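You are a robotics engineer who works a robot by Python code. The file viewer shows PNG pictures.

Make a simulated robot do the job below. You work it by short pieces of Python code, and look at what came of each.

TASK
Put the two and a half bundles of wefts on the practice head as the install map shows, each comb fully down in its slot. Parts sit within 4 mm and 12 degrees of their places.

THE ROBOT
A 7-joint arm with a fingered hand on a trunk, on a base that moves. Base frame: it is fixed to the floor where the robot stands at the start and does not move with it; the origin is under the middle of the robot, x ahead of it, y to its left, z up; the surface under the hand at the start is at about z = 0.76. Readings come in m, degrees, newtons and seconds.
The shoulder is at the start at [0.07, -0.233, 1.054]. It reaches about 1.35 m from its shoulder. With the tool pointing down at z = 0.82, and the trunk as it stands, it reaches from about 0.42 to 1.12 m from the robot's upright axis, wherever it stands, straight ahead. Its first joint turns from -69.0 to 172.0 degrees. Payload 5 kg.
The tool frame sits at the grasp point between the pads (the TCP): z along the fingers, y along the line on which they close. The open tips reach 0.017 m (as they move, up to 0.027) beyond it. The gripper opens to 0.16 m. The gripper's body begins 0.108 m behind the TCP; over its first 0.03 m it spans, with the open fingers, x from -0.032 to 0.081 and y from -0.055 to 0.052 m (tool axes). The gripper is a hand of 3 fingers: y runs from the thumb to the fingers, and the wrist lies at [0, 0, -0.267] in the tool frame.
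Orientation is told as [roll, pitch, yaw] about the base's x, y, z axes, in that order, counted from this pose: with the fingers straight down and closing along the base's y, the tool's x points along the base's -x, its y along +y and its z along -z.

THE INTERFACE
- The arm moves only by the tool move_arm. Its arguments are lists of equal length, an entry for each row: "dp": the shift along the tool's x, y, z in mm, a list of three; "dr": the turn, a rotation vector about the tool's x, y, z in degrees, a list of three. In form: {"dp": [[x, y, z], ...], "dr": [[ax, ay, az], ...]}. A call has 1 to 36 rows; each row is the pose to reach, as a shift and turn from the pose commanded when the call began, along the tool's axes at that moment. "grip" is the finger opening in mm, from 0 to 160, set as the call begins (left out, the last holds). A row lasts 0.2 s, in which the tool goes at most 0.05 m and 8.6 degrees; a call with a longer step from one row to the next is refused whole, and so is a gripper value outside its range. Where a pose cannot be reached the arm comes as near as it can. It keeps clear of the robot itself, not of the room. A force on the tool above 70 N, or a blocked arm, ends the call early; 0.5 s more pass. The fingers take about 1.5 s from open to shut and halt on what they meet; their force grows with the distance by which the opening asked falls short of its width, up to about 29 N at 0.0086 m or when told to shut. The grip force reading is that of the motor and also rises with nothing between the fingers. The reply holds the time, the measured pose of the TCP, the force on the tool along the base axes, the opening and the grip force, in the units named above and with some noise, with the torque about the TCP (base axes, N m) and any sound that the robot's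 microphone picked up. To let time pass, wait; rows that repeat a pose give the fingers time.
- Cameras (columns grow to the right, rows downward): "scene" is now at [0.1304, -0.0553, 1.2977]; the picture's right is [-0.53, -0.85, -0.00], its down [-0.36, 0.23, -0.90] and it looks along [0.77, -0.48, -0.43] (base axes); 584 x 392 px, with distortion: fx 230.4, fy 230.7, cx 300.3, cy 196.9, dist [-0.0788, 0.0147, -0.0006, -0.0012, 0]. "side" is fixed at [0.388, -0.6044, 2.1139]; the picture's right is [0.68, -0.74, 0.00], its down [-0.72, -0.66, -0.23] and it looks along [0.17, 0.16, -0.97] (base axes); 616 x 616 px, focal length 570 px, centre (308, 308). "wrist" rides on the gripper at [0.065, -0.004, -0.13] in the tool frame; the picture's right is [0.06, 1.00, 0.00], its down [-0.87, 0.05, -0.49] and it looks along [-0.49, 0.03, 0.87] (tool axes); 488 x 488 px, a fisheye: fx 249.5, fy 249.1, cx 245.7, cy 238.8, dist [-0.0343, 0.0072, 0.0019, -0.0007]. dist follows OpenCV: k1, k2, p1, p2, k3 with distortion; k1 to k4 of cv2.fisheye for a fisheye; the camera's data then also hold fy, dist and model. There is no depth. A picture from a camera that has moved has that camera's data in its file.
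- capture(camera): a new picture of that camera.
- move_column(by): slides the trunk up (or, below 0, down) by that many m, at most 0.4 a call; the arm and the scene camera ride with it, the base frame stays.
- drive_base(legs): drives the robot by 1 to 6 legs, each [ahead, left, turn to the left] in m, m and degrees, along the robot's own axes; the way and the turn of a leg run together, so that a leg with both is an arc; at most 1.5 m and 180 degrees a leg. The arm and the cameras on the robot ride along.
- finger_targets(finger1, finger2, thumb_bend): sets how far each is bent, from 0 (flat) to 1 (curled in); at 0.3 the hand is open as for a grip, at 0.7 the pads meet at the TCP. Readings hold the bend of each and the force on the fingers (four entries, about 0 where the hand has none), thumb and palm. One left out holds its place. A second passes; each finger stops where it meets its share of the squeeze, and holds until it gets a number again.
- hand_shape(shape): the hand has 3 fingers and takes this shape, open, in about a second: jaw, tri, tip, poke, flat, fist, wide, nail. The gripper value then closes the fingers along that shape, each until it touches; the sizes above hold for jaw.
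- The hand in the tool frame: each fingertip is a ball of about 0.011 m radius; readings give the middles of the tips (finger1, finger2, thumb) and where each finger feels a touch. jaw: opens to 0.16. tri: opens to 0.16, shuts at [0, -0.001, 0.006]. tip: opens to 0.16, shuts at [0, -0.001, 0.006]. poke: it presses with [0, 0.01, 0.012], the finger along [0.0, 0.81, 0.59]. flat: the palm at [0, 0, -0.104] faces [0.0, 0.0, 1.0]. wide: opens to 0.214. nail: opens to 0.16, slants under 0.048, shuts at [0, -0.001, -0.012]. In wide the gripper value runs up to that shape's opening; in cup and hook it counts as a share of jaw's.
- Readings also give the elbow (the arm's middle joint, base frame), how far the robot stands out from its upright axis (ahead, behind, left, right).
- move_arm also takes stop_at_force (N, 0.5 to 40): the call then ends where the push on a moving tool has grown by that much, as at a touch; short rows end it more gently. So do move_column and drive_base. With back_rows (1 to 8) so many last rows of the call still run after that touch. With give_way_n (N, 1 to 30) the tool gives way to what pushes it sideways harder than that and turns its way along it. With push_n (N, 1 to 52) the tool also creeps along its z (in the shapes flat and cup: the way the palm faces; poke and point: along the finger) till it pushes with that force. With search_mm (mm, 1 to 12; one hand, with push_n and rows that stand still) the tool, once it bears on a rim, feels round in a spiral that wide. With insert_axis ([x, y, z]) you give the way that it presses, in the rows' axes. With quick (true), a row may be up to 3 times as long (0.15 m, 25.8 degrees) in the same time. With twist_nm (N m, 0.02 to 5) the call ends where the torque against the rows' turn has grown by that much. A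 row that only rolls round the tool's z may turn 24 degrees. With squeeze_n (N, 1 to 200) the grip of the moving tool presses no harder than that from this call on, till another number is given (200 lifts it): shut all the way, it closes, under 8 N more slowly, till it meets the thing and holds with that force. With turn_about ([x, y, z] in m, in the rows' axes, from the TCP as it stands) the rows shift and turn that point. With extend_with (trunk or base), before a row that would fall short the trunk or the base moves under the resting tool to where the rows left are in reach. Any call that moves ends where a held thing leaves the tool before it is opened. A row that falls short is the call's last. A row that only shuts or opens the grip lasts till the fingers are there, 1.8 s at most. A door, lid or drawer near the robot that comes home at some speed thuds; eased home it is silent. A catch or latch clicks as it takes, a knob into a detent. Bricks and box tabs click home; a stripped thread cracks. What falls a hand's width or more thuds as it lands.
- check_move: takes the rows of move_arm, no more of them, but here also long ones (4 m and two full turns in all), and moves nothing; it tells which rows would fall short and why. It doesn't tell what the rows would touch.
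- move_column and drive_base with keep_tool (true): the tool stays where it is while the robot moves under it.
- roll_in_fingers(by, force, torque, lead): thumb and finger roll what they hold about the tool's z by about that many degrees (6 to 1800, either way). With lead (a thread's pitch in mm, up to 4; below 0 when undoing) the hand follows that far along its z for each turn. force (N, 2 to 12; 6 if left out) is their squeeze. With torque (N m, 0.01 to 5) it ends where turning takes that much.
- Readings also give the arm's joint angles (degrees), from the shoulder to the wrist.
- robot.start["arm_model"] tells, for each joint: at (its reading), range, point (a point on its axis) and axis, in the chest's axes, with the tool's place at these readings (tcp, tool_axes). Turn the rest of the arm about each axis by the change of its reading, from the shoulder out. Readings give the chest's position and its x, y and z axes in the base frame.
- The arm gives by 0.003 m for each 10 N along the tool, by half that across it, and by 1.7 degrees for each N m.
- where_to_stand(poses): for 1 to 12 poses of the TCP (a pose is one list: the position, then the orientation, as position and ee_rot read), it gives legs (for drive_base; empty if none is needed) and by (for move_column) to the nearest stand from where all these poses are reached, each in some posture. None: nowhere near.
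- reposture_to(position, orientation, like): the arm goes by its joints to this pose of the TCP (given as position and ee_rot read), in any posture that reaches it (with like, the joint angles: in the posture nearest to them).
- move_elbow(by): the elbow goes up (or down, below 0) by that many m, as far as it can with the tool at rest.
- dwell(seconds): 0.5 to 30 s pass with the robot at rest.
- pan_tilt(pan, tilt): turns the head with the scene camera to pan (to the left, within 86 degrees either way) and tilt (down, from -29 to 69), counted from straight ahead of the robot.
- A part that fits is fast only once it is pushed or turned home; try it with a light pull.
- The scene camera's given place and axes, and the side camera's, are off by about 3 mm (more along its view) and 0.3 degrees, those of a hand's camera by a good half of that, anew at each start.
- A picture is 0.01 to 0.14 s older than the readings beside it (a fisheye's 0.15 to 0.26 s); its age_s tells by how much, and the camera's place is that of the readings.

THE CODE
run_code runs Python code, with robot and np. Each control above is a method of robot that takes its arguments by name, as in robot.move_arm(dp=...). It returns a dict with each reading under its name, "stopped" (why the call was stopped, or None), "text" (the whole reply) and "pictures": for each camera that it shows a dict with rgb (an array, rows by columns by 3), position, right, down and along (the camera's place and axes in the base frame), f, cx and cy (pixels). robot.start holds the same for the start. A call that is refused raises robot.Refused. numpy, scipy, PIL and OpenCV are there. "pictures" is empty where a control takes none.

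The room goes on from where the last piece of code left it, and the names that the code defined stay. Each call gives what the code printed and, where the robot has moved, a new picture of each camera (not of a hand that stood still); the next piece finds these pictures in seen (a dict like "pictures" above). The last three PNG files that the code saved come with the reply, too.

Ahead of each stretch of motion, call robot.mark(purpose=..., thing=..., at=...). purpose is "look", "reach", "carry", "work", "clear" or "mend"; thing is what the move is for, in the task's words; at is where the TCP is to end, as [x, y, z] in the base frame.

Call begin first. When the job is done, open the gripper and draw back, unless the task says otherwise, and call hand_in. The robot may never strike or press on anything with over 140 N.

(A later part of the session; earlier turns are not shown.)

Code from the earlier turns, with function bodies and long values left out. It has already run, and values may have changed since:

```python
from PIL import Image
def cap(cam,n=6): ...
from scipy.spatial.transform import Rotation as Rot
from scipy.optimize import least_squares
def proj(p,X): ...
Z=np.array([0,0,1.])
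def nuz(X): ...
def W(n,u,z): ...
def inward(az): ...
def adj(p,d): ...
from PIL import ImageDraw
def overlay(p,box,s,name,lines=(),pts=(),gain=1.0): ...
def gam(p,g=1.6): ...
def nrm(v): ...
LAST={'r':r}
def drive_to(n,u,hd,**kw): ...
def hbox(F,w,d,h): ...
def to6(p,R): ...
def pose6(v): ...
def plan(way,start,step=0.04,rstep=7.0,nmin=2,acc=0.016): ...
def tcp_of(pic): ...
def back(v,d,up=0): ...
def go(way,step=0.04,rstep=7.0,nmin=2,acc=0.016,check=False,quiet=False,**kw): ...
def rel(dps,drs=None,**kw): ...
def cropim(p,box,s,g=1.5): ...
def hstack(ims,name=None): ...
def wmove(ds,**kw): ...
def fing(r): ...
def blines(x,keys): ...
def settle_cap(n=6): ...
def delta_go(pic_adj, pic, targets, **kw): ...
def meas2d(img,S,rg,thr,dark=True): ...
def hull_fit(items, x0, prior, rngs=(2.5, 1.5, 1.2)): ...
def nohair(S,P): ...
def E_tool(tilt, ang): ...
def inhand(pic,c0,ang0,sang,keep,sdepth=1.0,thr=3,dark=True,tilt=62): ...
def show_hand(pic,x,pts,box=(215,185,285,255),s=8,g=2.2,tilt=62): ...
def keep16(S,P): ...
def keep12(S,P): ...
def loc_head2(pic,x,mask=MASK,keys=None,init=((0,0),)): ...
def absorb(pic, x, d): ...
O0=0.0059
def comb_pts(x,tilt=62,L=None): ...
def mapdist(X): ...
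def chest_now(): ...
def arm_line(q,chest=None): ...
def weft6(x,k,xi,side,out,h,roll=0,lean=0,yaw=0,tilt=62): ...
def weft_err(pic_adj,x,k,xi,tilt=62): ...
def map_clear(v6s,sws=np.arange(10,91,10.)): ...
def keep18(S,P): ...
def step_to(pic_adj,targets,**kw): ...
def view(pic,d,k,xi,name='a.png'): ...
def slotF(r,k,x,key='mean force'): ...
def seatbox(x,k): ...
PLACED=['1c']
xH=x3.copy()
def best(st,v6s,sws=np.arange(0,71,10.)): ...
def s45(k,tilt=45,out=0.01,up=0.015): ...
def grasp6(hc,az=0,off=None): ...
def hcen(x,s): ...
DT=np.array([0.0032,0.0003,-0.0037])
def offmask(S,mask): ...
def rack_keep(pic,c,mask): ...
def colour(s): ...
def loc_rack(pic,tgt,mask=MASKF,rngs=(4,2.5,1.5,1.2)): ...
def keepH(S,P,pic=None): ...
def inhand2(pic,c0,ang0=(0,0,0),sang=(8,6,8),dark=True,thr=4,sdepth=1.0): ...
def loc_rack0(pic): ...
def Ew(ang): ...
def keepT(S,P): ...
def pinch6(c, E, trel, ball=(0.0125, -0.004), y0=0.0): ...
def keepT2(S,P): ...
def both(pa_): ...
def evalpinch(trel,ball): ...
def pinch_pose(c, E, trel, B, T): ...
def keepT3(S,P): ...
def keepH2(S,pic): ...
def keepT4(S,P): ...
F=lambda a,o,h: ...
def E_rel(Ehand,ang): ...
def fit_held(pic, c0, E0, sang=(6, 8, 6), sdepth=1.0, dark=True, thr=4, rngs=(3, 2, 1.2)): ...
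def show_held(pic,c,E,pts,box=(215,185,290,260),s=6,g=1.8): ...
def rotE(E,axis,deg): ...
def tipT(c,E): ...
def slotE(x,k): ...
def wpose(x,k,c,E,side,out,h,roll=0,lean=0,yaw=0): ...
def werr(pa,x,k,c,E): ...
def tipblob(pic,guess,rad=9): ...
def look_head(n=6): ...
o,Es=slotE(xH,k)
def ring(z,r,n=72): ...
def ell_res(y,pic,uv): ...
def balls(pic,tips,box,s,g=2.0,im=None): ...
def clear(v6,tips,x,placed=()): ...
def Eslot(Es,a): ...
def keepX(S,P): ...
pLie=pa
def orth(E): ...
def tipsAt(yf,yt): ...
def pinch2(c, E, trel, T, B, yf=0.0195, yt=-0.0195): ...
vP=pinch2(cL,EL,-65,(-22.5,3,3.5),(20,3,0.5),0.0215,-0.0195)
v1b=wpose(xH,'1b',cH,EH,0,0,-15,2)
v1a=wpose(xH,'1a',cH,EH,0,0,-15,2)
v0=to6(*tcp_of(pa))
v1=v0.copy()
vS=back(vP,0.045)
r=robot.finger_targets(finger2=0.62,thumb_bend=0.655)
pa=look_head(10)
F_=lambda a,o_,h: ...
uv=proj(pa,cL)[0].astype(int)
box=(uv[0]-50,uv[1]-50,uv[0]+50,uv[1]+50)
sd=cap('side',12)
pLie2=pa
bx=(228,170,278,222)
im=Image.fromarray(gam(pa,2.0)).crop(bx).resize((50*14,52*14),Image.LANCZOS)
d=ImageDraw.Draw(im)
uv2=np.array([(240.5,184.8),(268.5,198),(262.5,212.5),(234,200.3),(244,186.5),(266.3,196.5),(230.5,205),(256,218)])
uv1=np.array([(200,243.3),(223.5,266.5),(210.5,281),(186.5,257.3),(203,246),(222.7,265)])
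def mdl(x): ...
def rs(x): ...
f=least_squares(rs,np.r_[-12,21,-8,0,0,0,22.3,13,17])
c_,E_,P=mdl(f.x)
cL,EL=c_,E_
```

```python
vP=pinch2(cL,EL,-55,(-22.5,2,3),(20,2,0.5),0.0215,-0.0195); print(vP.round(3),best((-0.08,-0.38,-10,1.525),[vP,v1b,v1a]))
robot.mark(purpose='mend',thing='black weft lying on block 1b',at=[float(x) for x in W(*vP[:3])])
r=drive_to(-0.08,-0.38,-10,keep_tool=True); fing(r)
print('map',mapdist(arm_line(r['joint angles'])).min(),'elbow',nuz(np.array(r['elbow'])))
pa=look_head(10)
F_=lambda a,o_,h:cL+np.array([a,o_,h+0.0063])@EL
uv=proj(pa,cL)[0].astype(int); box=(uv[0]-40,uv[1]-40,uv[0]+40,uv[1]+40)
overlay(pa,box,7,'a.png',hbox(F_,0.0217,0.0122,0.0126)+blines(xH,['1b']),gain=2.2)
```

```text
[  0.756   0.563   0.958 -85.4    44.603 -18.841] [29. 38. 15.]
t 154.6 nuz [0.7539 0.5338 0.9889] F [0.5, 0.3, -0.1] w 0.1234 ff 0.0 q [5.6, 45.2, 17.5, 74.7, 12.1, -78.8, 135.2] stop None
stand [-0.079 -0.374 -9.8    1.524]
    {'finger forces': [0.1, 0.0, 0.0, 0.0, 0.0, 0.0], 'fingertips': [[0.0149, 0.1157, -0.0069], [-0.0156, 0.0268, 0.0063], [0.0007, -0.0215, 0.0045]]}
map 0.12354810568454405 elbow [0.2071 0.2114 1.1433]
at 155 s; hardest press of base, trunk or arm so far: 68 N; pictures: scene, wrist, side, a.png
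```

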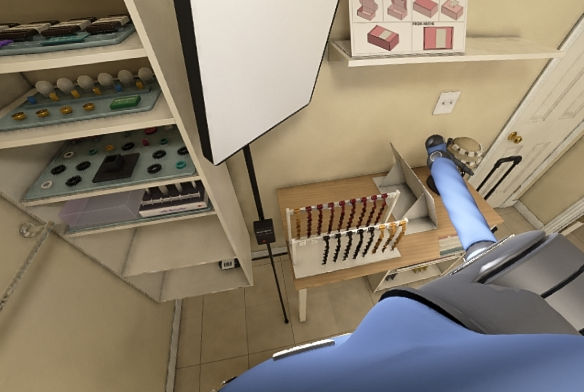

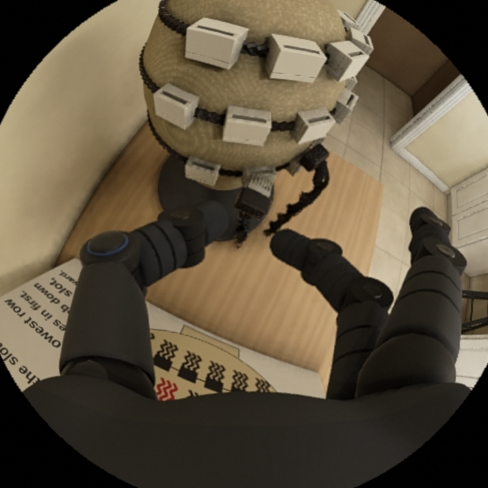

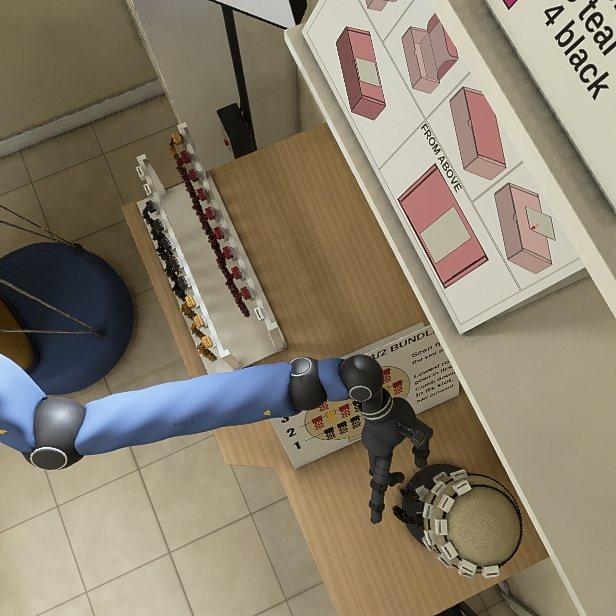

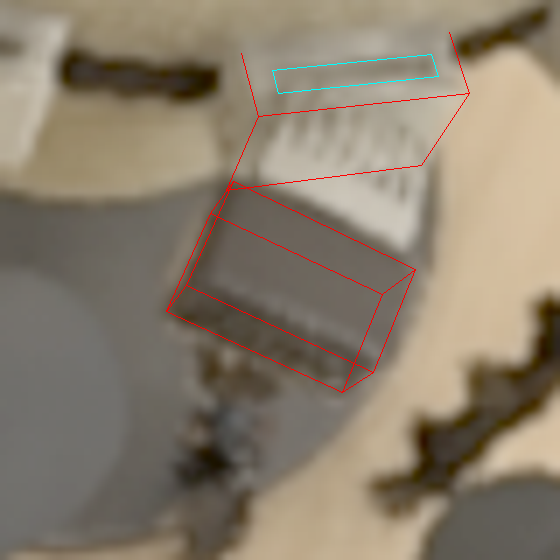

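```python
def tipsAt(yf,yt): return [[0.0149,0.1157,-0.0069],[-0.0153,yf,0.0043+0.24*(yf-0.0181)],[0.0005,yt,0.0045+0.28*(-yt-0.0215)]]
cL2=cL+nrm(np.cross(pa['right'],cL-pa['position']))*0.0005*np.sign(np.cross(pa['right'],cL-pa['position'])@-pa['down'])
vP=pinch2(cL2,EL,-55,(-24,2,3),(20,2,0.5),0.0195,-0.0215); tp_=r['fingertips']
way=[back(vP,0.02),vP]
for v in plan(way,to6(*tcp_of(pa)),0.012):
    p,R=pose6(v); print(clear(v,tp_,xH,PLACED),[(EL@(p+R@(np.array(t)+DT)-cL2)*1e3).round(1) for t in tp_[1:]])
r=delta_go(pa,None,way,step=0.012,acc=0.012); fing(r)
pa=look_head(10); p,R=tcp_of(pa); print([(EL@(p+R@(np.array(t)+DT)-cL2)*1e3).round(1) for t in r['fingertips'][1:]])
F_=lambda a,o_,h:cL2+np.array([a,o_,h+0.0063])@EL
box=(190,175,300,265)
balls(pa,r['fingertips'],box,8,im=overlay(pa,box,8,None,hbox(F_,0.0217,0.0122,0.0126)+blines(xH,['1b','1a']),gain=2.2)).save('a.png')
```

```text
74.2 2c   |  47.5 1b   |  34.1 2b   [array([ 26.6, -29.8,  22.2]), array([-24.1, -31.1,  27.5])]
 69.7 2c   |  38.7 1b   |  23.8 1a   [array([ 27.1, -21.5,  14.6]), array([-23.7, -21.8,  20.2])]
 64.6 h1c  |  30.4 1b   |  13.6 1a   [array([ 27.2, -12.5,   7.5]), array([-23.5, -12.6,  13.1])]
 57.1 h1c  |  23.1 1b   |   5.4 1a   [array([26.9, -3.1,  0.7]), array([-23.8,  -3.2,   6.3])]
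 53.2 h1c  |  19.3 1b   |   1.8 1a   [array([26.6,  2. , -2.7]), array([-24.1,   1.9,   2.9])]
t 156.9 nuz [0.7602 0.5648 0.9548] F [-0.4, -0.8, -0.7] w 0.1233 ff 0.0 q [9.4, 45.0, 17.3, 66.4, 10.5, -74.8, 133.2] stop None
    {'finger forces': [0.1, 0.0, 0.0, 0.1, 0.0, 0.1], 'fingertips': [[0.0149, 0.1157, -0.0069], [-0.0156, 0.0268, 0.0063], [0.0007, -0.0215, 0.0045]]}
[array([25.9,  2.1, -0.9]), array([-24.8,   2.4,   4.2])]
at 158 s; hardest press of base, trunk or arm so far: 68 N; pictures: scene, wrist, side, a.png
```

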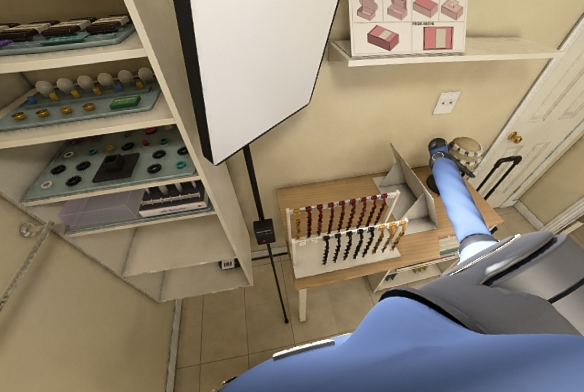

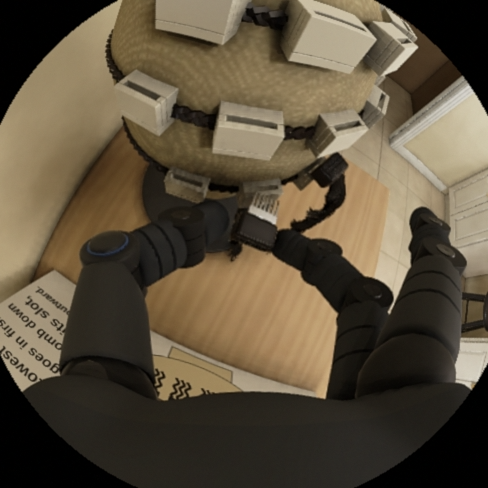

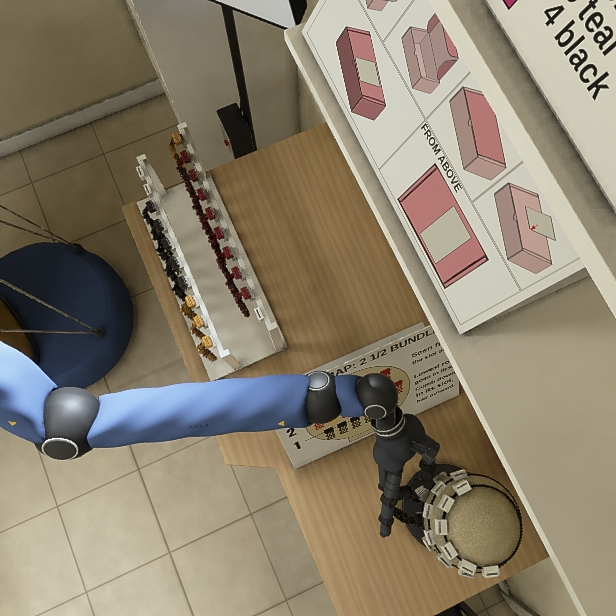

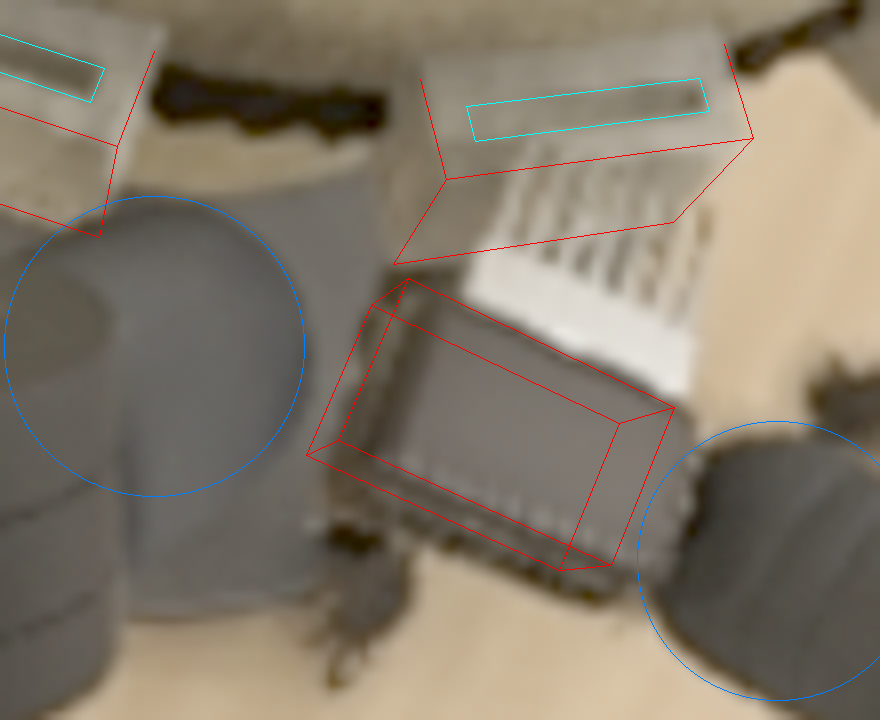

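```python
pLie3=pa; sd=cap('side',12)
def grid(pic,bx,s,g=2.0):
    im=Image.fromarray(gam(pic,g)).crop(bx).resize(((bx[2]-bx[0])*s,(bx[3]-bx[1])*s),Image.LANCZOS); d=ImageDraw.Draw(im)
    for u_ in range(-(-bx[0]//5)*5,bx[2],5): d.line([((u_+.5-bx[0])*s,0),((u_+.5-bx[0])*s,8)],fill=(255,0,0)); d.text(((u_+.5-bx[0])*s+2,8),str(u_),fill=(255,0,0))
    for v_ in range(-(-bx[1]//5)*5,bx[3],5): d.line([(0,(v_+.5-bx[1])*s),(8,(v_+.5-bx[1])*s)],fill=(255,0,0)); d.text((10,(v_+.5-bx[1])*s-5),str(v_),fill=(255,0,0))
    return im
hstack([grid(pa,(222,185,290,258),11),grid(sd,(395,460,450,515),12)],'a.png')
print(pLie2['position'],pLie3['position'],pLie['position'])
```

```text
[ 0.5062 -0.7403  1.1239] [ 0.5045 -0.7768  1.0924] [ 0.475  -0.7402  1.108 ]
at 158 s; hardest press of base, trunk or arm so far: 68 N; pictures: a.png
```

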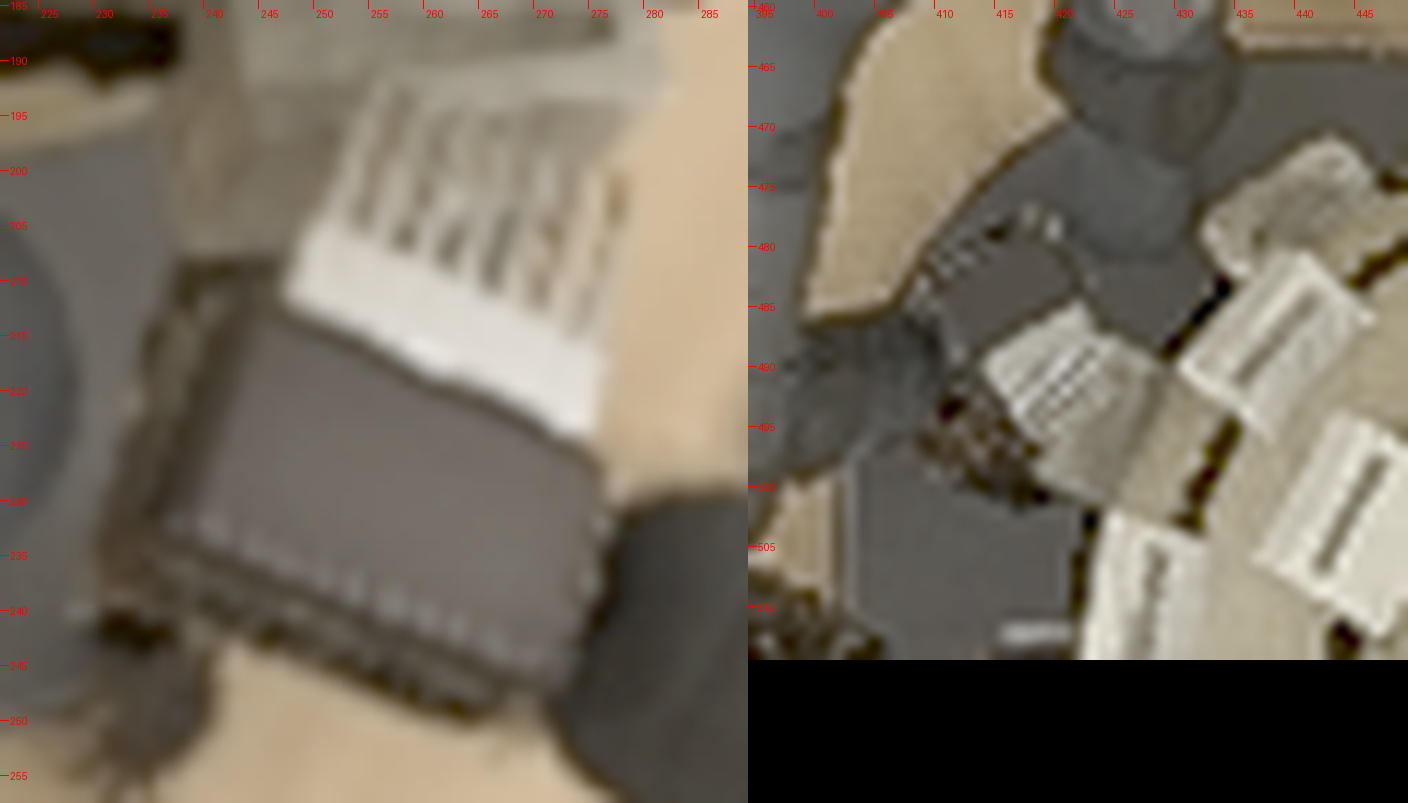

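```python
uv3=np.array([(242,210.3),(277.5,226),(271.5,248),(235,232.5),(246.3,211.3),(275.3,224.3),(229.5,238),(264.5,251.5)])
def rs(x):
    c_,E_,P=mdl(x)
    return np.r_[((proj(pLie3,P)-uv3)/np.array([.6]*6+[1.2]*2)[:,None]).ravel(),((proj(sd,P[4:6])-[[422.2,487.3],[413.9,492.5]])/0.7).ravel(),(x[6]-22.4)/.3,(x[7]-13.3)/.4,(x[8]-18.3)/.3]
f=least_squares(rs,np.r_[-12,22,-6,0,0,0,22.3,13,18]); c_,E_,P=mdl(f.x)
print(f.x[:3].round(1),f.x[6:].round(1),round(f.cost,1),'axes',(E_@Es.T).round(2).tolist(),'comb',[(Es@(c_+np.array([a,-O0,-h_])@E_-o)*1e3).round(1) for a,h_ in[(-.009,.007),(.009,.007),(-.009,.0215),(.009,.0215)]]); print(f.fun.round(1))
p,R=tcp_of(pa); print([(E_@(p+R@(np.array(t)+DT)-c_)*1e3).round(1) for t in r['fingertips'][1:]], [(E_@(p+R@(np.array(t)+DT)-c_)*1e3).round(1) for t in tipsAt(0.0215,-0.017)[1:]])
```

```text
[-12.   24.8  -3. ] [22.4 13.7 18.3] 4.4 axes [[0.84, 0.54, -0.05], [-0.05, -0.02, -1.0], [-0.54, 0.84, 0.01]] comb [array([-15.5,  14.2,   3.3]), array([-0.3, 23.9,  2.4]), array([-7.7,  2. ,  3.1]), array([ 7.5, 11.7,  2.2])]
[ 1.1  0.   1.1 -0.5  0.2 -0.8 -0.5 -0.2 -0.7  0.9 -0.6  0.2 -0.2 -0.4 -0.8 -0.1 -0.7 -0.4 -0.5 -0.8 -0.   1.   0.1]
[array([24.2,  5.7, -2.7]), array([-26.7,   5.4,   0.7])] [array([19.2,  6. , -0.7]), array([-22.4,   3.6,   0.5])]
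at 158 s; hardest press of base, trunk or arm so far: 68 N; pictures: none, as the robot has not moved
```

```python
cL,EL=c_,E_
d=np.array([1.2,-1.8,2.2])*1e-3@EL
r=wmove([d*0.6,d],squeeze_n=12)
r=robot.finger_targets(finger2=0.70,thumb_bend=0.685); LAST['r']=r
print({k_:r.get(k_) for k_ in ('wrist_force','touch','finger forces','fingertips','bend','stopped')})
pa=look_head(10); box=(195,180,300,265)
balls(pa,r['fingertips'],box,11,im=grid(pa,box,11)).save('a.png')
```

```text
t 158.7 nuz [0.7579 0.5631 0.9568] F [0.1, 0.2, 0.1] w 0.1233 ff 0.0 q [9.0, 44.9, 17.5, 67.0, 10.6, -75.1, 133.1] stop None
{'wrist_force': [0.4, 0.4, -0.1], 'touch': [None, [-0.0118, 0.0167, 0.008], [-0.0036, -0.0057, 0.006]], 'finger forces': [0.0, 3.6, 0.0, 0.0, 3.7, 0.1], 'fingertips': [[0.0149, 0.1157, -0.0069], [-0.0144, 0.0243, 0.0099], [-0.0004, -0.0151, 0.0039]], 'bend': [0.1, 0.62, 0.68], 'stopped': None}
at 160 s; hardest press of base, trunk or arm so far: 68 N; pictures: scene, wrist, side, a.png
```

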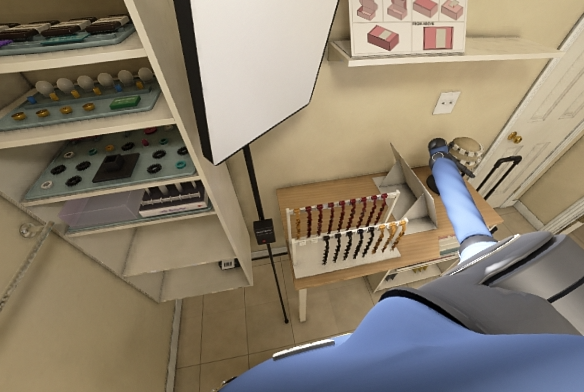

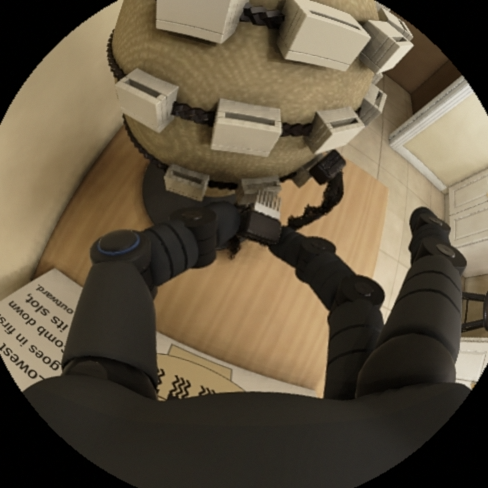

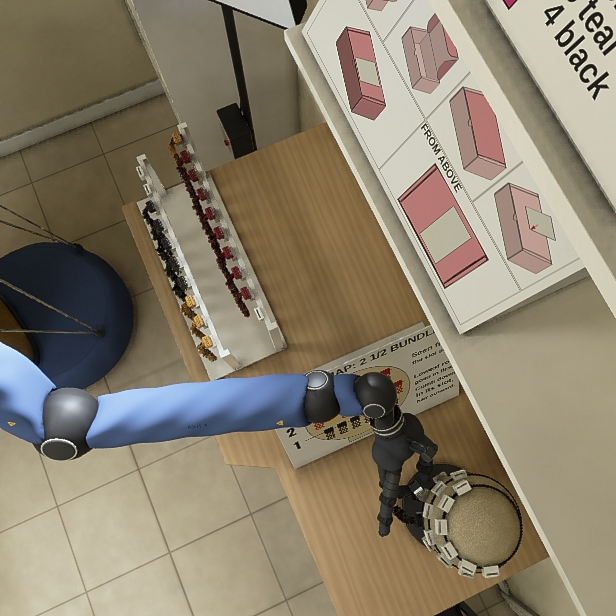

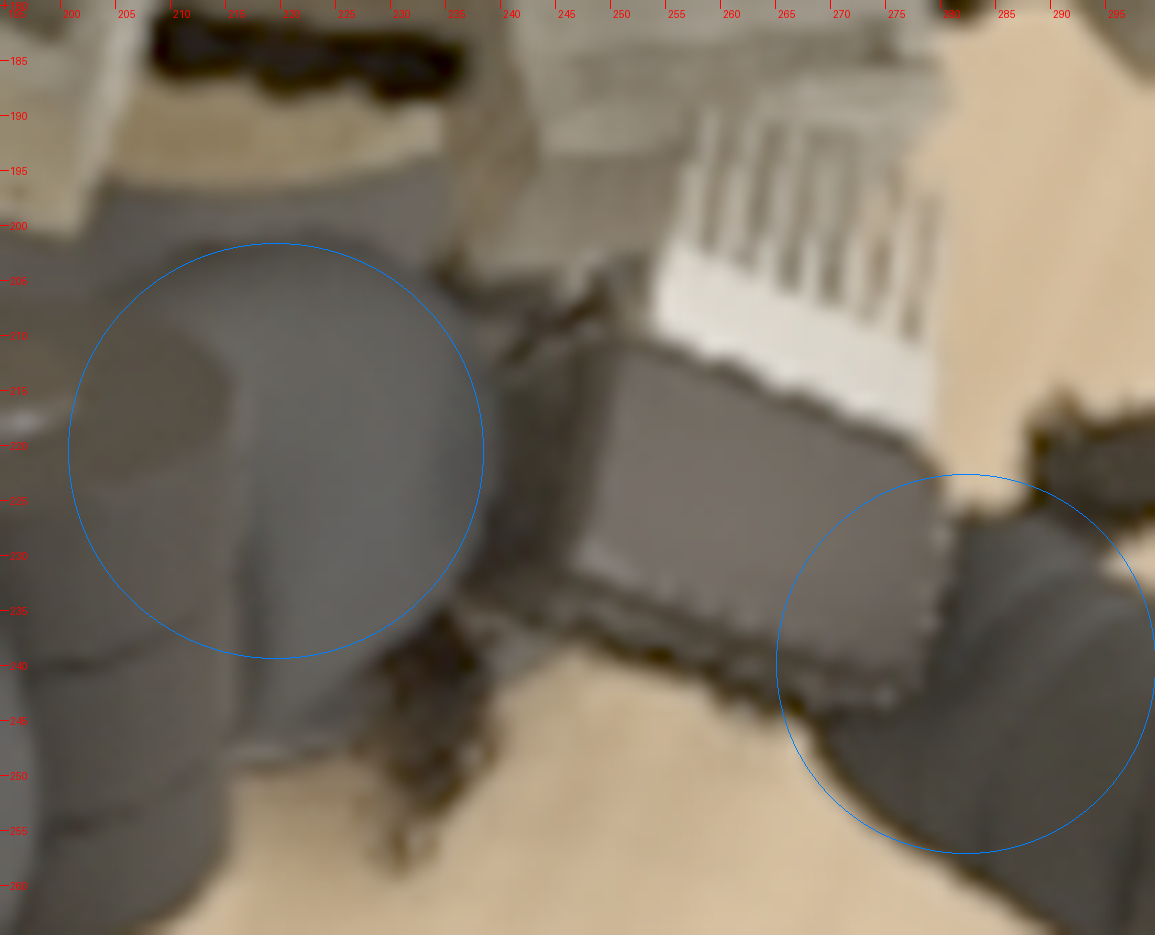

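```python
uv4=np.array([(250,209.7),(280.5,221.5),(277.5,244),(245.5,231.3),(253.7,209.3),(278.8,220),(235.5,234),(266,245.5)])
def rs(x):
    c_,E_,P=mdl(x)
    return np.r_[((proj(pa,P)-uv4)/np.array([.6]*6+[1.2]*2)[:,None]).ravel(),(x[6]-22.4)/.3,(x[7]-13.5)/.3,(x[8]-18.3)/.3]
f=least_squares(rs,np.r_[-12,25,-3,0,0,0,22.3,13,18]); c_,E_,P=mdl(f.x)
print(f.x[:3].round(1),f.x[6:].round(1),round(f.cost,1),'axes',(E_@Es.T).round(2).tolist()); print(f.fun.round(1))
p,R=tcp_of(pa); print([(E_@(p+R@(np.array(t)+DT)-c_)*1e3).round(1) for t in r['fingertips'][1:]],[(E_@(p+R@(np.array(t)+DT)-c_)*1e3).round(1) for t in r['touch'][1:]])
print([(E_@R@(np.array(t)-np.array(b))*1e3).round(1) for t,b in zip(r['touch'][1:],r['fingertips'][1:])])
```

```text
[-7.6 25.4 -5.2] [22.3 13.7 18.3] 6.0 axes [[0.87, 0.41, -0.28], [-0.25, -0.14, -0.96], [-0.43, 0.9, -0.02]]
[ 0.7 -1.5  1.3  0.2 -0.  -1.5 -0.1  0.4 -0.8  1.3 -0.5  1.  -0.6  0.5 -0.6 -0.3 -0.2  0.7 -0.1]
[array([19. ,  0.2,  1.6]), array([-22.8,   6.2,   1.9])] [array([10.8,  0.9,  2.3]), array([-12.7,   5.2,   1.3])]
[array([-8.2,  0.7,  0.6]), array([10.1, -1. , -0.6])]
at 160 s; hardest press of base, trunk or arm so far: 68 N; pictures: none, as the robot has not moved
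```

```python
cH=R.T@(c_-p); EH=E_@R; print(cH.round(4),EH.round(2))
def wfree(X,az,lean,c,E,roll=0):
    inw=inward(az); E0=np.array([np.cross(inw,Z),-inw,Z]); Ew_=rotE(rotE(E0,E0[0],lean),inw,roll); R=Ew_.T@E
    return to6(W(*X)-R@c,R)
v0=to6(p,R); v1=v0.copy(); v1[:3]+=nuz(np.array([-0.008,0.03,0.008])@Es)
vQ=wfree((0.68,0.55,1.03),-25,132,cH,EH); v2=np.r_[0.712,0.53,1.0,-65,58,-19]
print(v0.round(3),vQ.round(3)); P=plan([v1,v2,vQ],v0)
map_clear(P,np.array([20.,30,40,50,60]))
for v in P[:5]: print(clear(v,r['fingertips'],xH,PLACED))
```

```text
[-0.0019  0.0083  0.0026] [[-0.42  0.88  0.24]
 [-0.55 -0.46  0.7 ]
 [-0.72 -0.16 -0.68]]
[  0.755   0.562   0.957 -80.399  43.952 -15.949] [  0.683   0.542   1.028 -38.864  86.25  -26.485]
[  0.753   0.557   0.958 -80.399  43.952 -15.949] map [0.09 0.08 0.1  0.14 0.14] m [21. 16. 11. 11. -3.]
[  0.747   0.541   0.962 -80.399  43.952 -15.949] map [0.09 0.08 0.09 0.13 0.13] m [20. 14. 10.  9.  1.]
[  0.732   0.532   0.976 -78.12   45.966 -16.371] map [0.1  0.09 0.09 0.12 0.13] m [21. 15. 10.  8. -5.]
[  0.723   0.531   0.987 -73.066  50.491 -17.332] map [0.1  0.09 0.09 0.1  0.12] m [24. 19. 15. 12. 12.]
[  0.716   0.53    0.995 -68.07   55.07  -18.332] map [0.09 0.08 0.08 0.08 0.11] m [28. 24. 21. 18. 16.]
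[  0.709   0.53    1.003 -63.209  59.773 -19.421] map [0.08 0.07 0.07 0.07 0.08] m [33. 30. 27. 25. 23.]
[  0.703   0.531   1.01  -58.458  64.567 -20.594] map [0.07 0.06 0.06 0.07 0.08] m [39. 37. 34. 32. 30.]
[  0.697   0.532   1.016 -53.79   69.426 -21.832] map [0.06 0.06 0.06 0.07 0.07] m [45. 44. 42. 40. 38.]
[  0.691   0.534   1.021 -49.213  74.353 -23.138] map [0.06 0.06 0.07 0.07 0.07] m [44. 48. 51. 49. 46.]
[  0.687   0.537   1.025 -44.739  79.355 -24.513] map [0.07 0.08 0.08 0.08 0.08] m [43. 47. 52. 49. 45.]
[  0.684   0.539   1.027 -41.446  83.169 -25.593] map [0.08 0.08 0.08 0.08 0.08] m [43. 47. 51. 48. 44.]
[  0.683   0.541   1.028 -39.544  85.43  -26.246] map [0.09 0.09 0.09 0.09 0.09] m [43. 47. 51. 48. 44.]
[  0.683   0.542   1.028 -38.864  86.25  -26.485] map [0.09 0.09 0.09 0.09 0.09] m [43. 47. 51. 48. 44.]
 60.7 h1c  |  25.3 1b   |  14.2 1a  
 72.5 h1c  |  41.4 1b   |  29.9 1a  
 90.8 2c   |  56.8 1b   |  45.3 1b  
 94.1 2c   |  62.6 1b   |  52.7 2b  
 95.9 2d   |  63.8 2c   |  55.7 2b
at 160 s; hardest press of base, trunk or arm so far: 68 N; pictures: none, as the robot has not moved
```

```python
vQ=wfree((0.645,0.58,1.04),-6,132,cH,EH); v2=np.r_[0.71,0.53,1.0,-60,47,-19]; v3=np.r_[0.665,0.555,1.03,-30,60,-22]
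P=plan([v1,v2,v3,vQ],v0); print(vQ.round(3))
map_clear(P[::2],np.array([20.,30,40,50,60]))
for v in P[::2]: print(clear(v,r['fingertips'],xH,PLACED))
robot.mark(purpose='mend',thing='black weft, to let its comb swing down',at=[float(x) for x in W(*vQ[:3])])
r=delta_go(pa,None,[v1],step=0.015,acc=0.012); fing(r)
pa=look_head(6); balls(pa,r['fingertips'],box,6,im=cropim(pa,box,6,2.0)).save('a.png')
```

```text
[  0.645   0.571   1.038 -19.864  86.25  -26.485]
[  0.753   0.557   0.958 -80.399  43.952 -15.949] map [0.09 0.08 0.1  0.14 0.14] m [21. 16. 11. 11. -3.]
[  0.733   0.532   0.974 -77.844  44.263 -16.361] map [0.1  0.09 0.1  0.13 0.13] m [19. 13.  9.  8.  1.]
[  0.717   0.53    0.994 -65.098  46.058 -18.313] map [0.1  0.1  0.13 0.15 0.15] m [18. 15. 14. 15.  3.]
[  0.699   0.532   1.009 -52.485  48.901 -19.753] map [0.13 0.14 0.16 0.16 0.16] m [21. 22. 23. 26. 19.]
[  0.681   0.543   1.021 -40.278  53.291 -20.729] map [0.18 0.18 0.18 0.18 0.18] m [31. 34. 36. 39. 33.]
[  0.664   0.556   1.03  -29.608  60.443 -22.091] map [0.2 0.2 0.2 0.2 0.2] m [46. 49. 49. 43. 37.]
[  0.653   0.564   1.036 -23.238  71.553 -24.086] map [0.21 0.21 0.21 0.21 0.21] m [47. 52. 47. 42. 36.]
[  0.647   0.57    1.038 -20.325  82.415 -25.866] map [0.21 0.21 0.21 0.21 0.21] m [48. 51. 47. 42. 37.]
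[  0.645   0.571   1.038 -19.864  86.25  -26.485] map [0.2 0.2 0.2 0.2 0.2] m [48. 50. 48. 43. 38.]
 60.5 h1c  |  25.0 1b   |  13.9 1a  
 88.9 2c   |  56.1 1b   |  44.8 1b  
 84.0 2d   |  63.4 2c   |  56.7 2b  
 83.9 2d   |  67.4 2c   |  68.2 2b  
 86.4 3c   |  68.8 2c   |  73.7 2c  
 88.5 3d   |  70.7 2c   |  80.2 2c  
100.0 3d   |  75.2 2c   |  85.8 2c  
112.9 3d   |  77.5 2d   |  87.6 2c  
117.6 3d   |  77.9 2d   |  87.6 2c  
t 161.1 nuz [0.7474 0.5342 0.9663] F [1.4, -0.2, 0.3] w 0.1166 ff 3.7 q [6.1, 44.3, 17.6, 72.7, 12.6, -78.6, 132.9] stop None
    {'finger forces': [0.1, 3.7, 0.0, 0.0, 3.6, 0.0], 'fingertips': [[0.0149, 0.1157, -0.0069], [-0.0144, 0.0243, 0.0099], [-0.0004, -0.0151, 0.0039]]}
at 161 s; hardest press of base, trunk or arm so far: 68 N; pictures: scene, wrist, side, a.png
```

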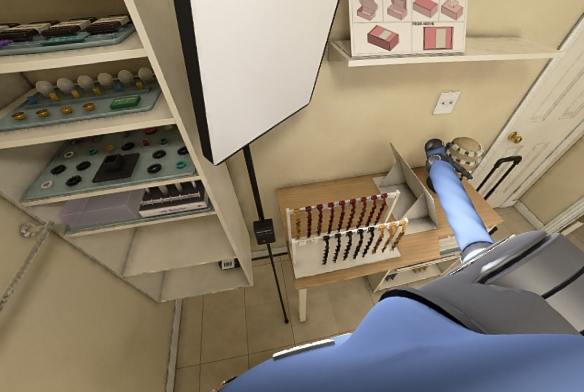

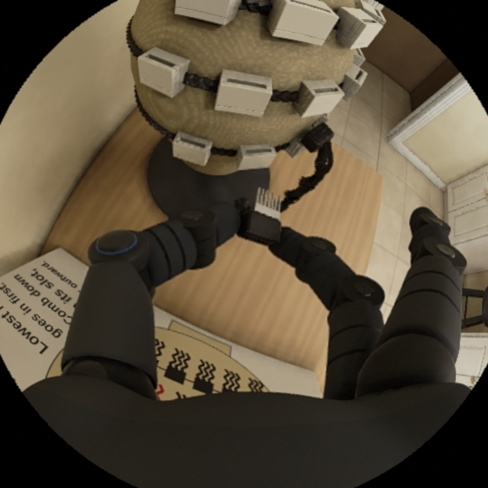

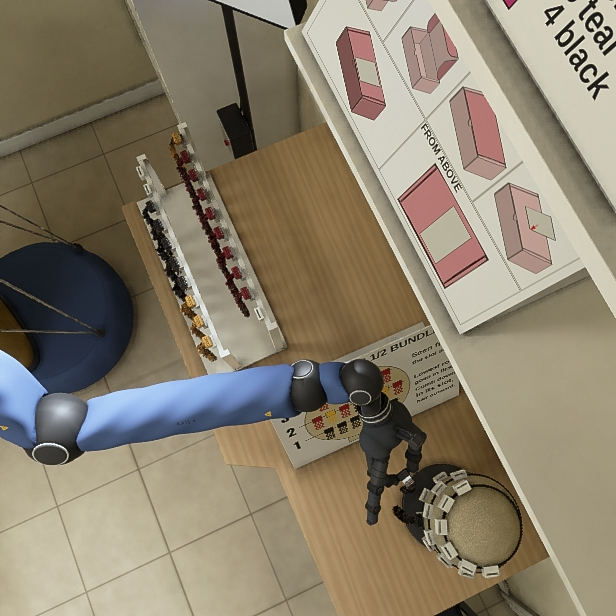

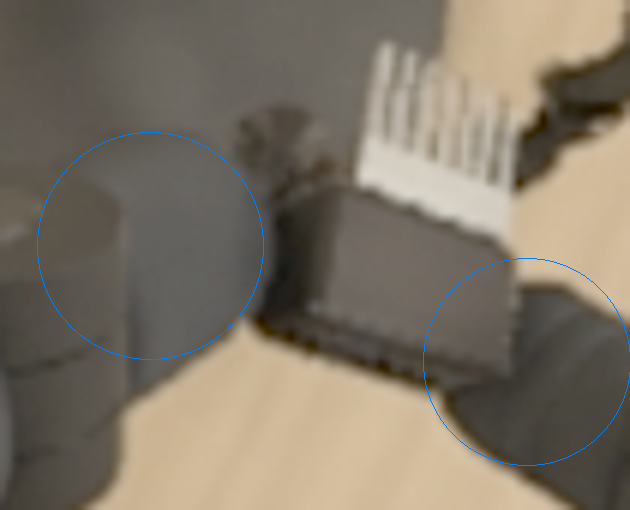

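```python
pComb=adj(cap('wrist',20),np.zeros(6)); grid(pComb,(230,180,292,252),13,1.6).save('a.png')
```

```text
at 161 s; hardest press of base, trunk or arm so far: 68 N; pictures: a.png
```

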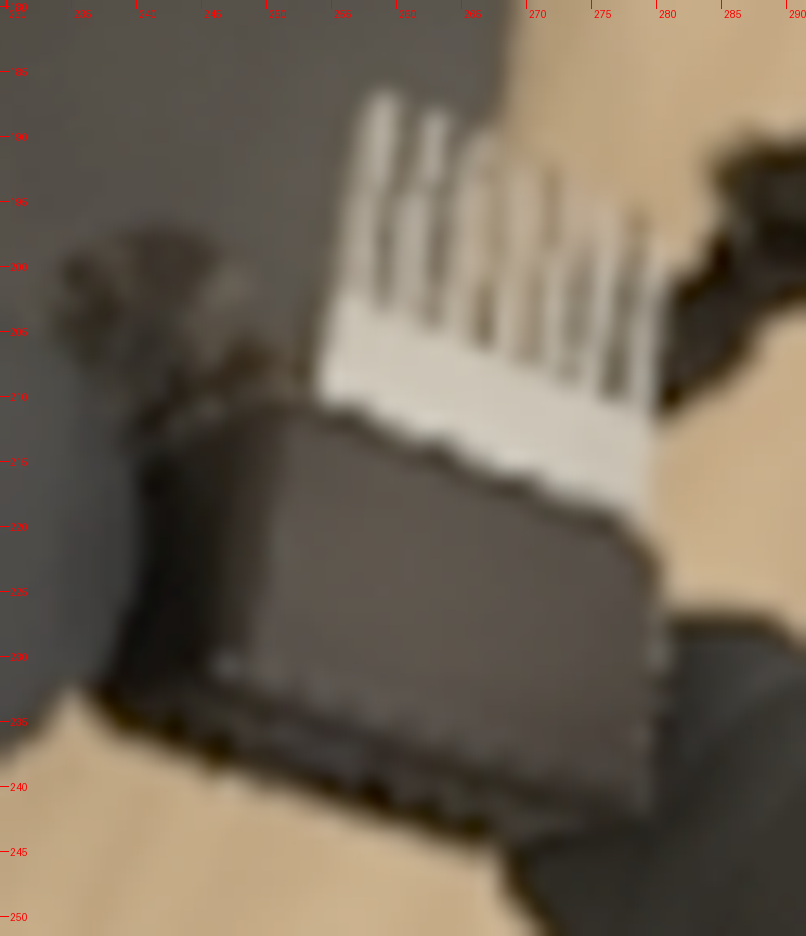

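```python
LC=0.015
r=go([v2,v3,vQ],check=True); fing(r)
pa=cap('wrist',8); box=(185,160,305,280); balls(pa,r['fingertips'],box,5,im=cropim(pa,box,5,2.0)).save('a.png')
```

```text
t 164.9 nuz [0.6425 0.5705 1.04  ] F [1.3, 0.2, -0.3] w 0.1162 ff 2.7 q [-15.4, 27.5, 59.7, 81.2, -25.4, 2.0, 90.7] stop None
   rows 16 err [-2.4 -1.2  1.9  0.2  0.2  0.2]
    {'finger forces': [0.1, 3.4, 0.0, 0.1, 3.3, 0.0], 'fingertips': [[0.0149, 0.1157, -0.0069], [-0.0144, 0.0243, 0.0099], [-0.0004, -0.0151, 0.0039]]}
at 165 s; hardest press of base, trunk or arm so far: 68 N; pictures: scene, wrist, side, a.png
```

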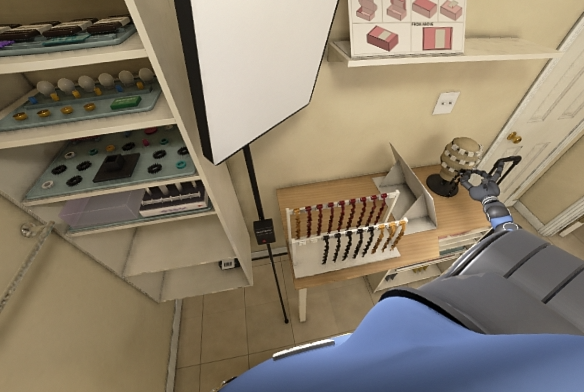

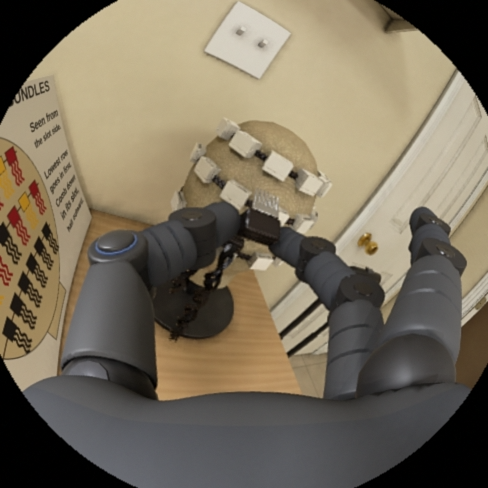

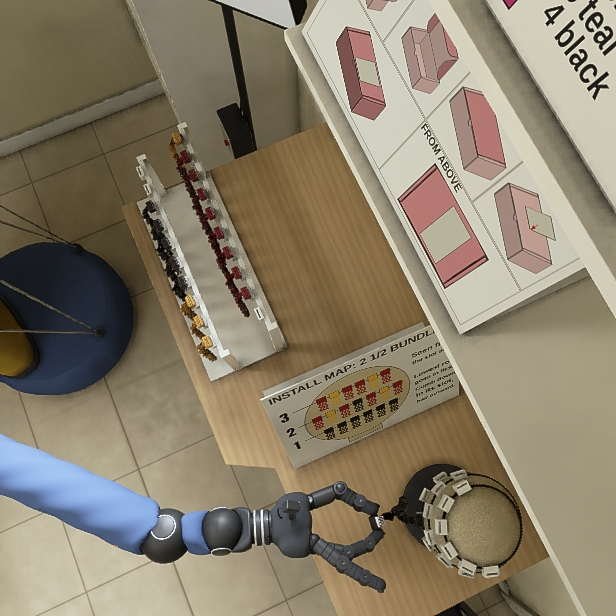

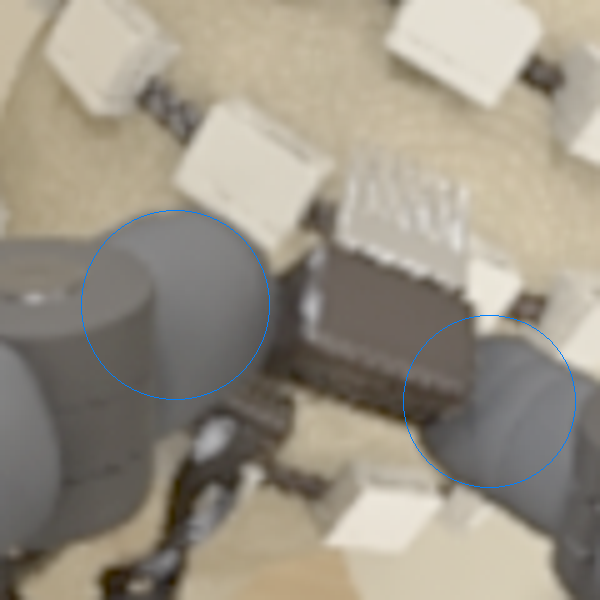

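```python
r=rel([[0,0,0]]*5,squeeze_n=6); fing(r); print(r['bend'],r.get('mean force'))
pa=cap('wrist',8); balls(pa,r['fingertips'],box,5,im=cropim(pa,box,5,2.0)).save('a.png')
```

```text
t 166.5 nuz [0.6427 0.5705 1.04  ] F [0.6, -0.6, -0.6] w 0.1185 ff 3.2 q [-15.4, 27.5, 59.7, 81.2, -25.4, 1.9, 90.7] stop None
    {'finger forces': [0.0, 3.1, 0.1, 0.0, 3.1, 0.0], 'fingertips': [[0.0149, 0.1157, -0.0069], [-0.0153, 0.0228, 0.0092], [0.0002, -0.0167, 0.005]]}
[0.1, 0.63, 0.69] [0.35, -0.04, 0.2]
at 167 s; hardest press of base, trunk or arm so far: 68 N; pictures: scene, wrist, side, a.png
```

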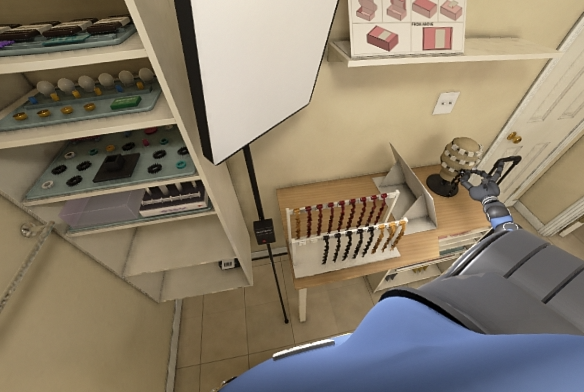

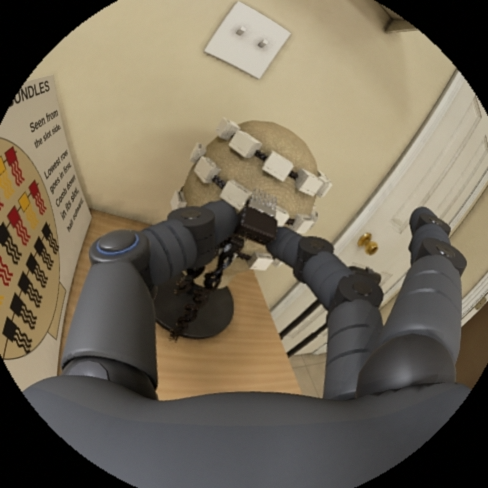

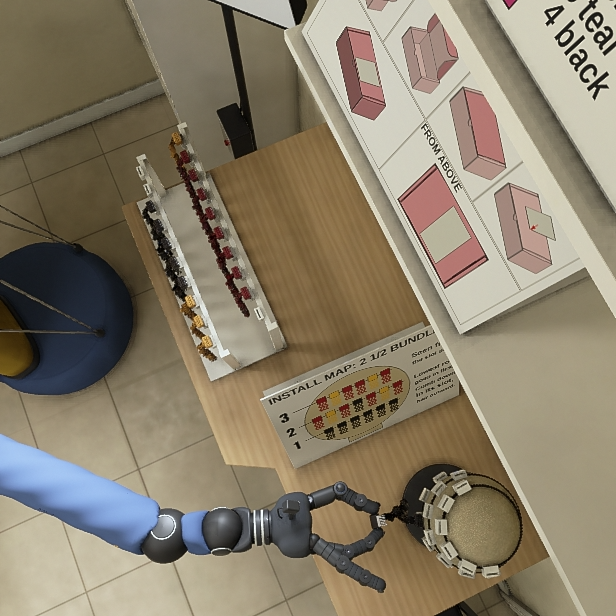

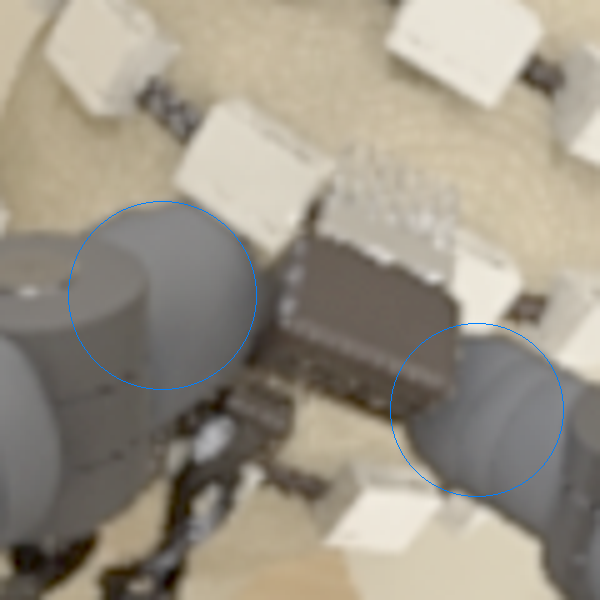

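```python
r=rel([[0,0,0]]*5,squeeze_n=3); fing(r); print(r['bend'],r.get('mean force'))
pa=cap('wrist',8); balls(pa,r['fingertips'],box,5,im=cropim(pa,box,5,2.0)).save('a.png')
```

```text
t 167.6 nuz [0.6427 0.5705 1.04  ] F [0.6, -0.4, 0.4] w 0.1203 ff 2.1 q [-15.4, 27.5, 59.7, 81.2, -25.4, 1.9, 90.8] stop None
    {'finger forces': [0.1, 1.8, 0.1, 0.0, 1.9, 0.1], 'fingertips': [[0.0149, 0.1157, -0.0069], [-0.0151, 0.0221, 0.0087], [0.0002, -0.018, 0.0048]]}
[0.1, 0.63, 0.67] [-0.01, 0.15, -0.05]
at 168 s; hardest press of base, trunk or arm so far: 68 N; pictures: scene, wrist, side, a.png
```

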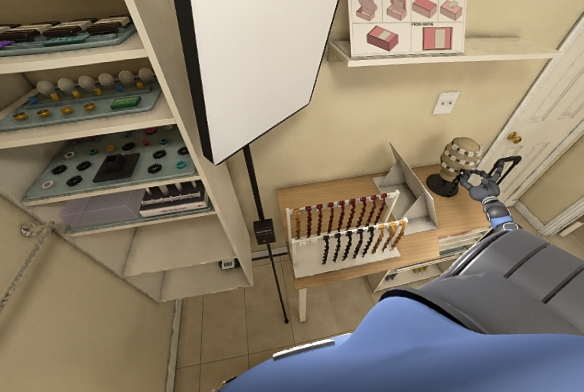

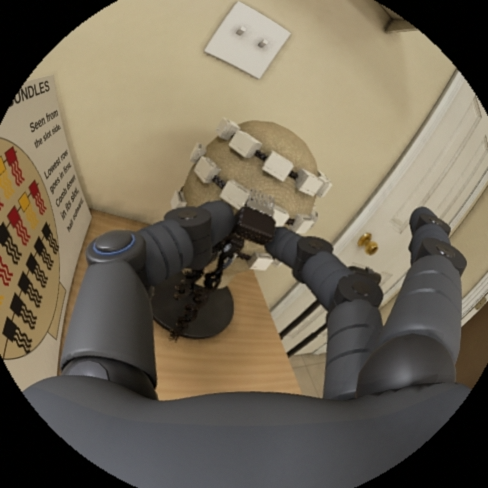

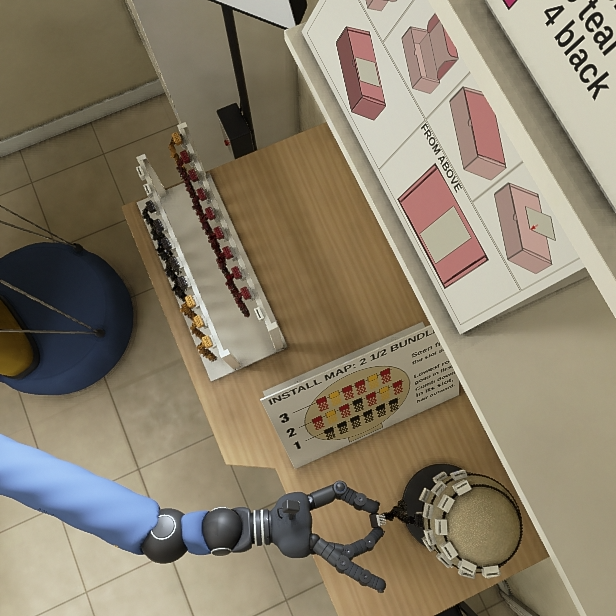

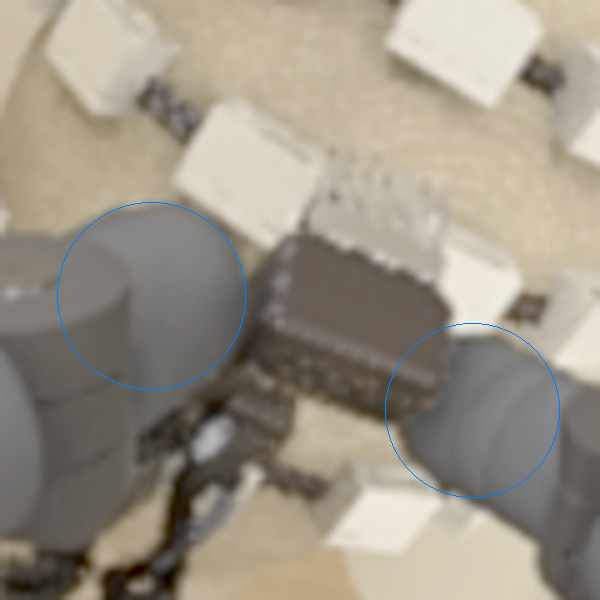

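```python
r=robot.dwell(seconds=5); LAST['r']=r; fing(r); print(r['bend'],r.get('mean force'))
pa=cap('wrist',8); balls(pa,r['fingertips'],box,5,im=cropim(pa,box,5,2.0)).save('a.png')
```

```text
{'finger forces': [0.0, 1.8, 0.0, 0.1, 1.8, 0.0], 'fingertips': [[0.0149, 0.1157, -0.0069], [-0.0151, 0.0221, 0.0087], [0.0002, -0.018, 0.0048]]}
[0.1, 0.63, 0.67] [-0.01, -0.03, -0.13]
at 173 s; hardest press of base, trunk or arm so far: 68 N; pictures: scene, wrist, side, a.png
```

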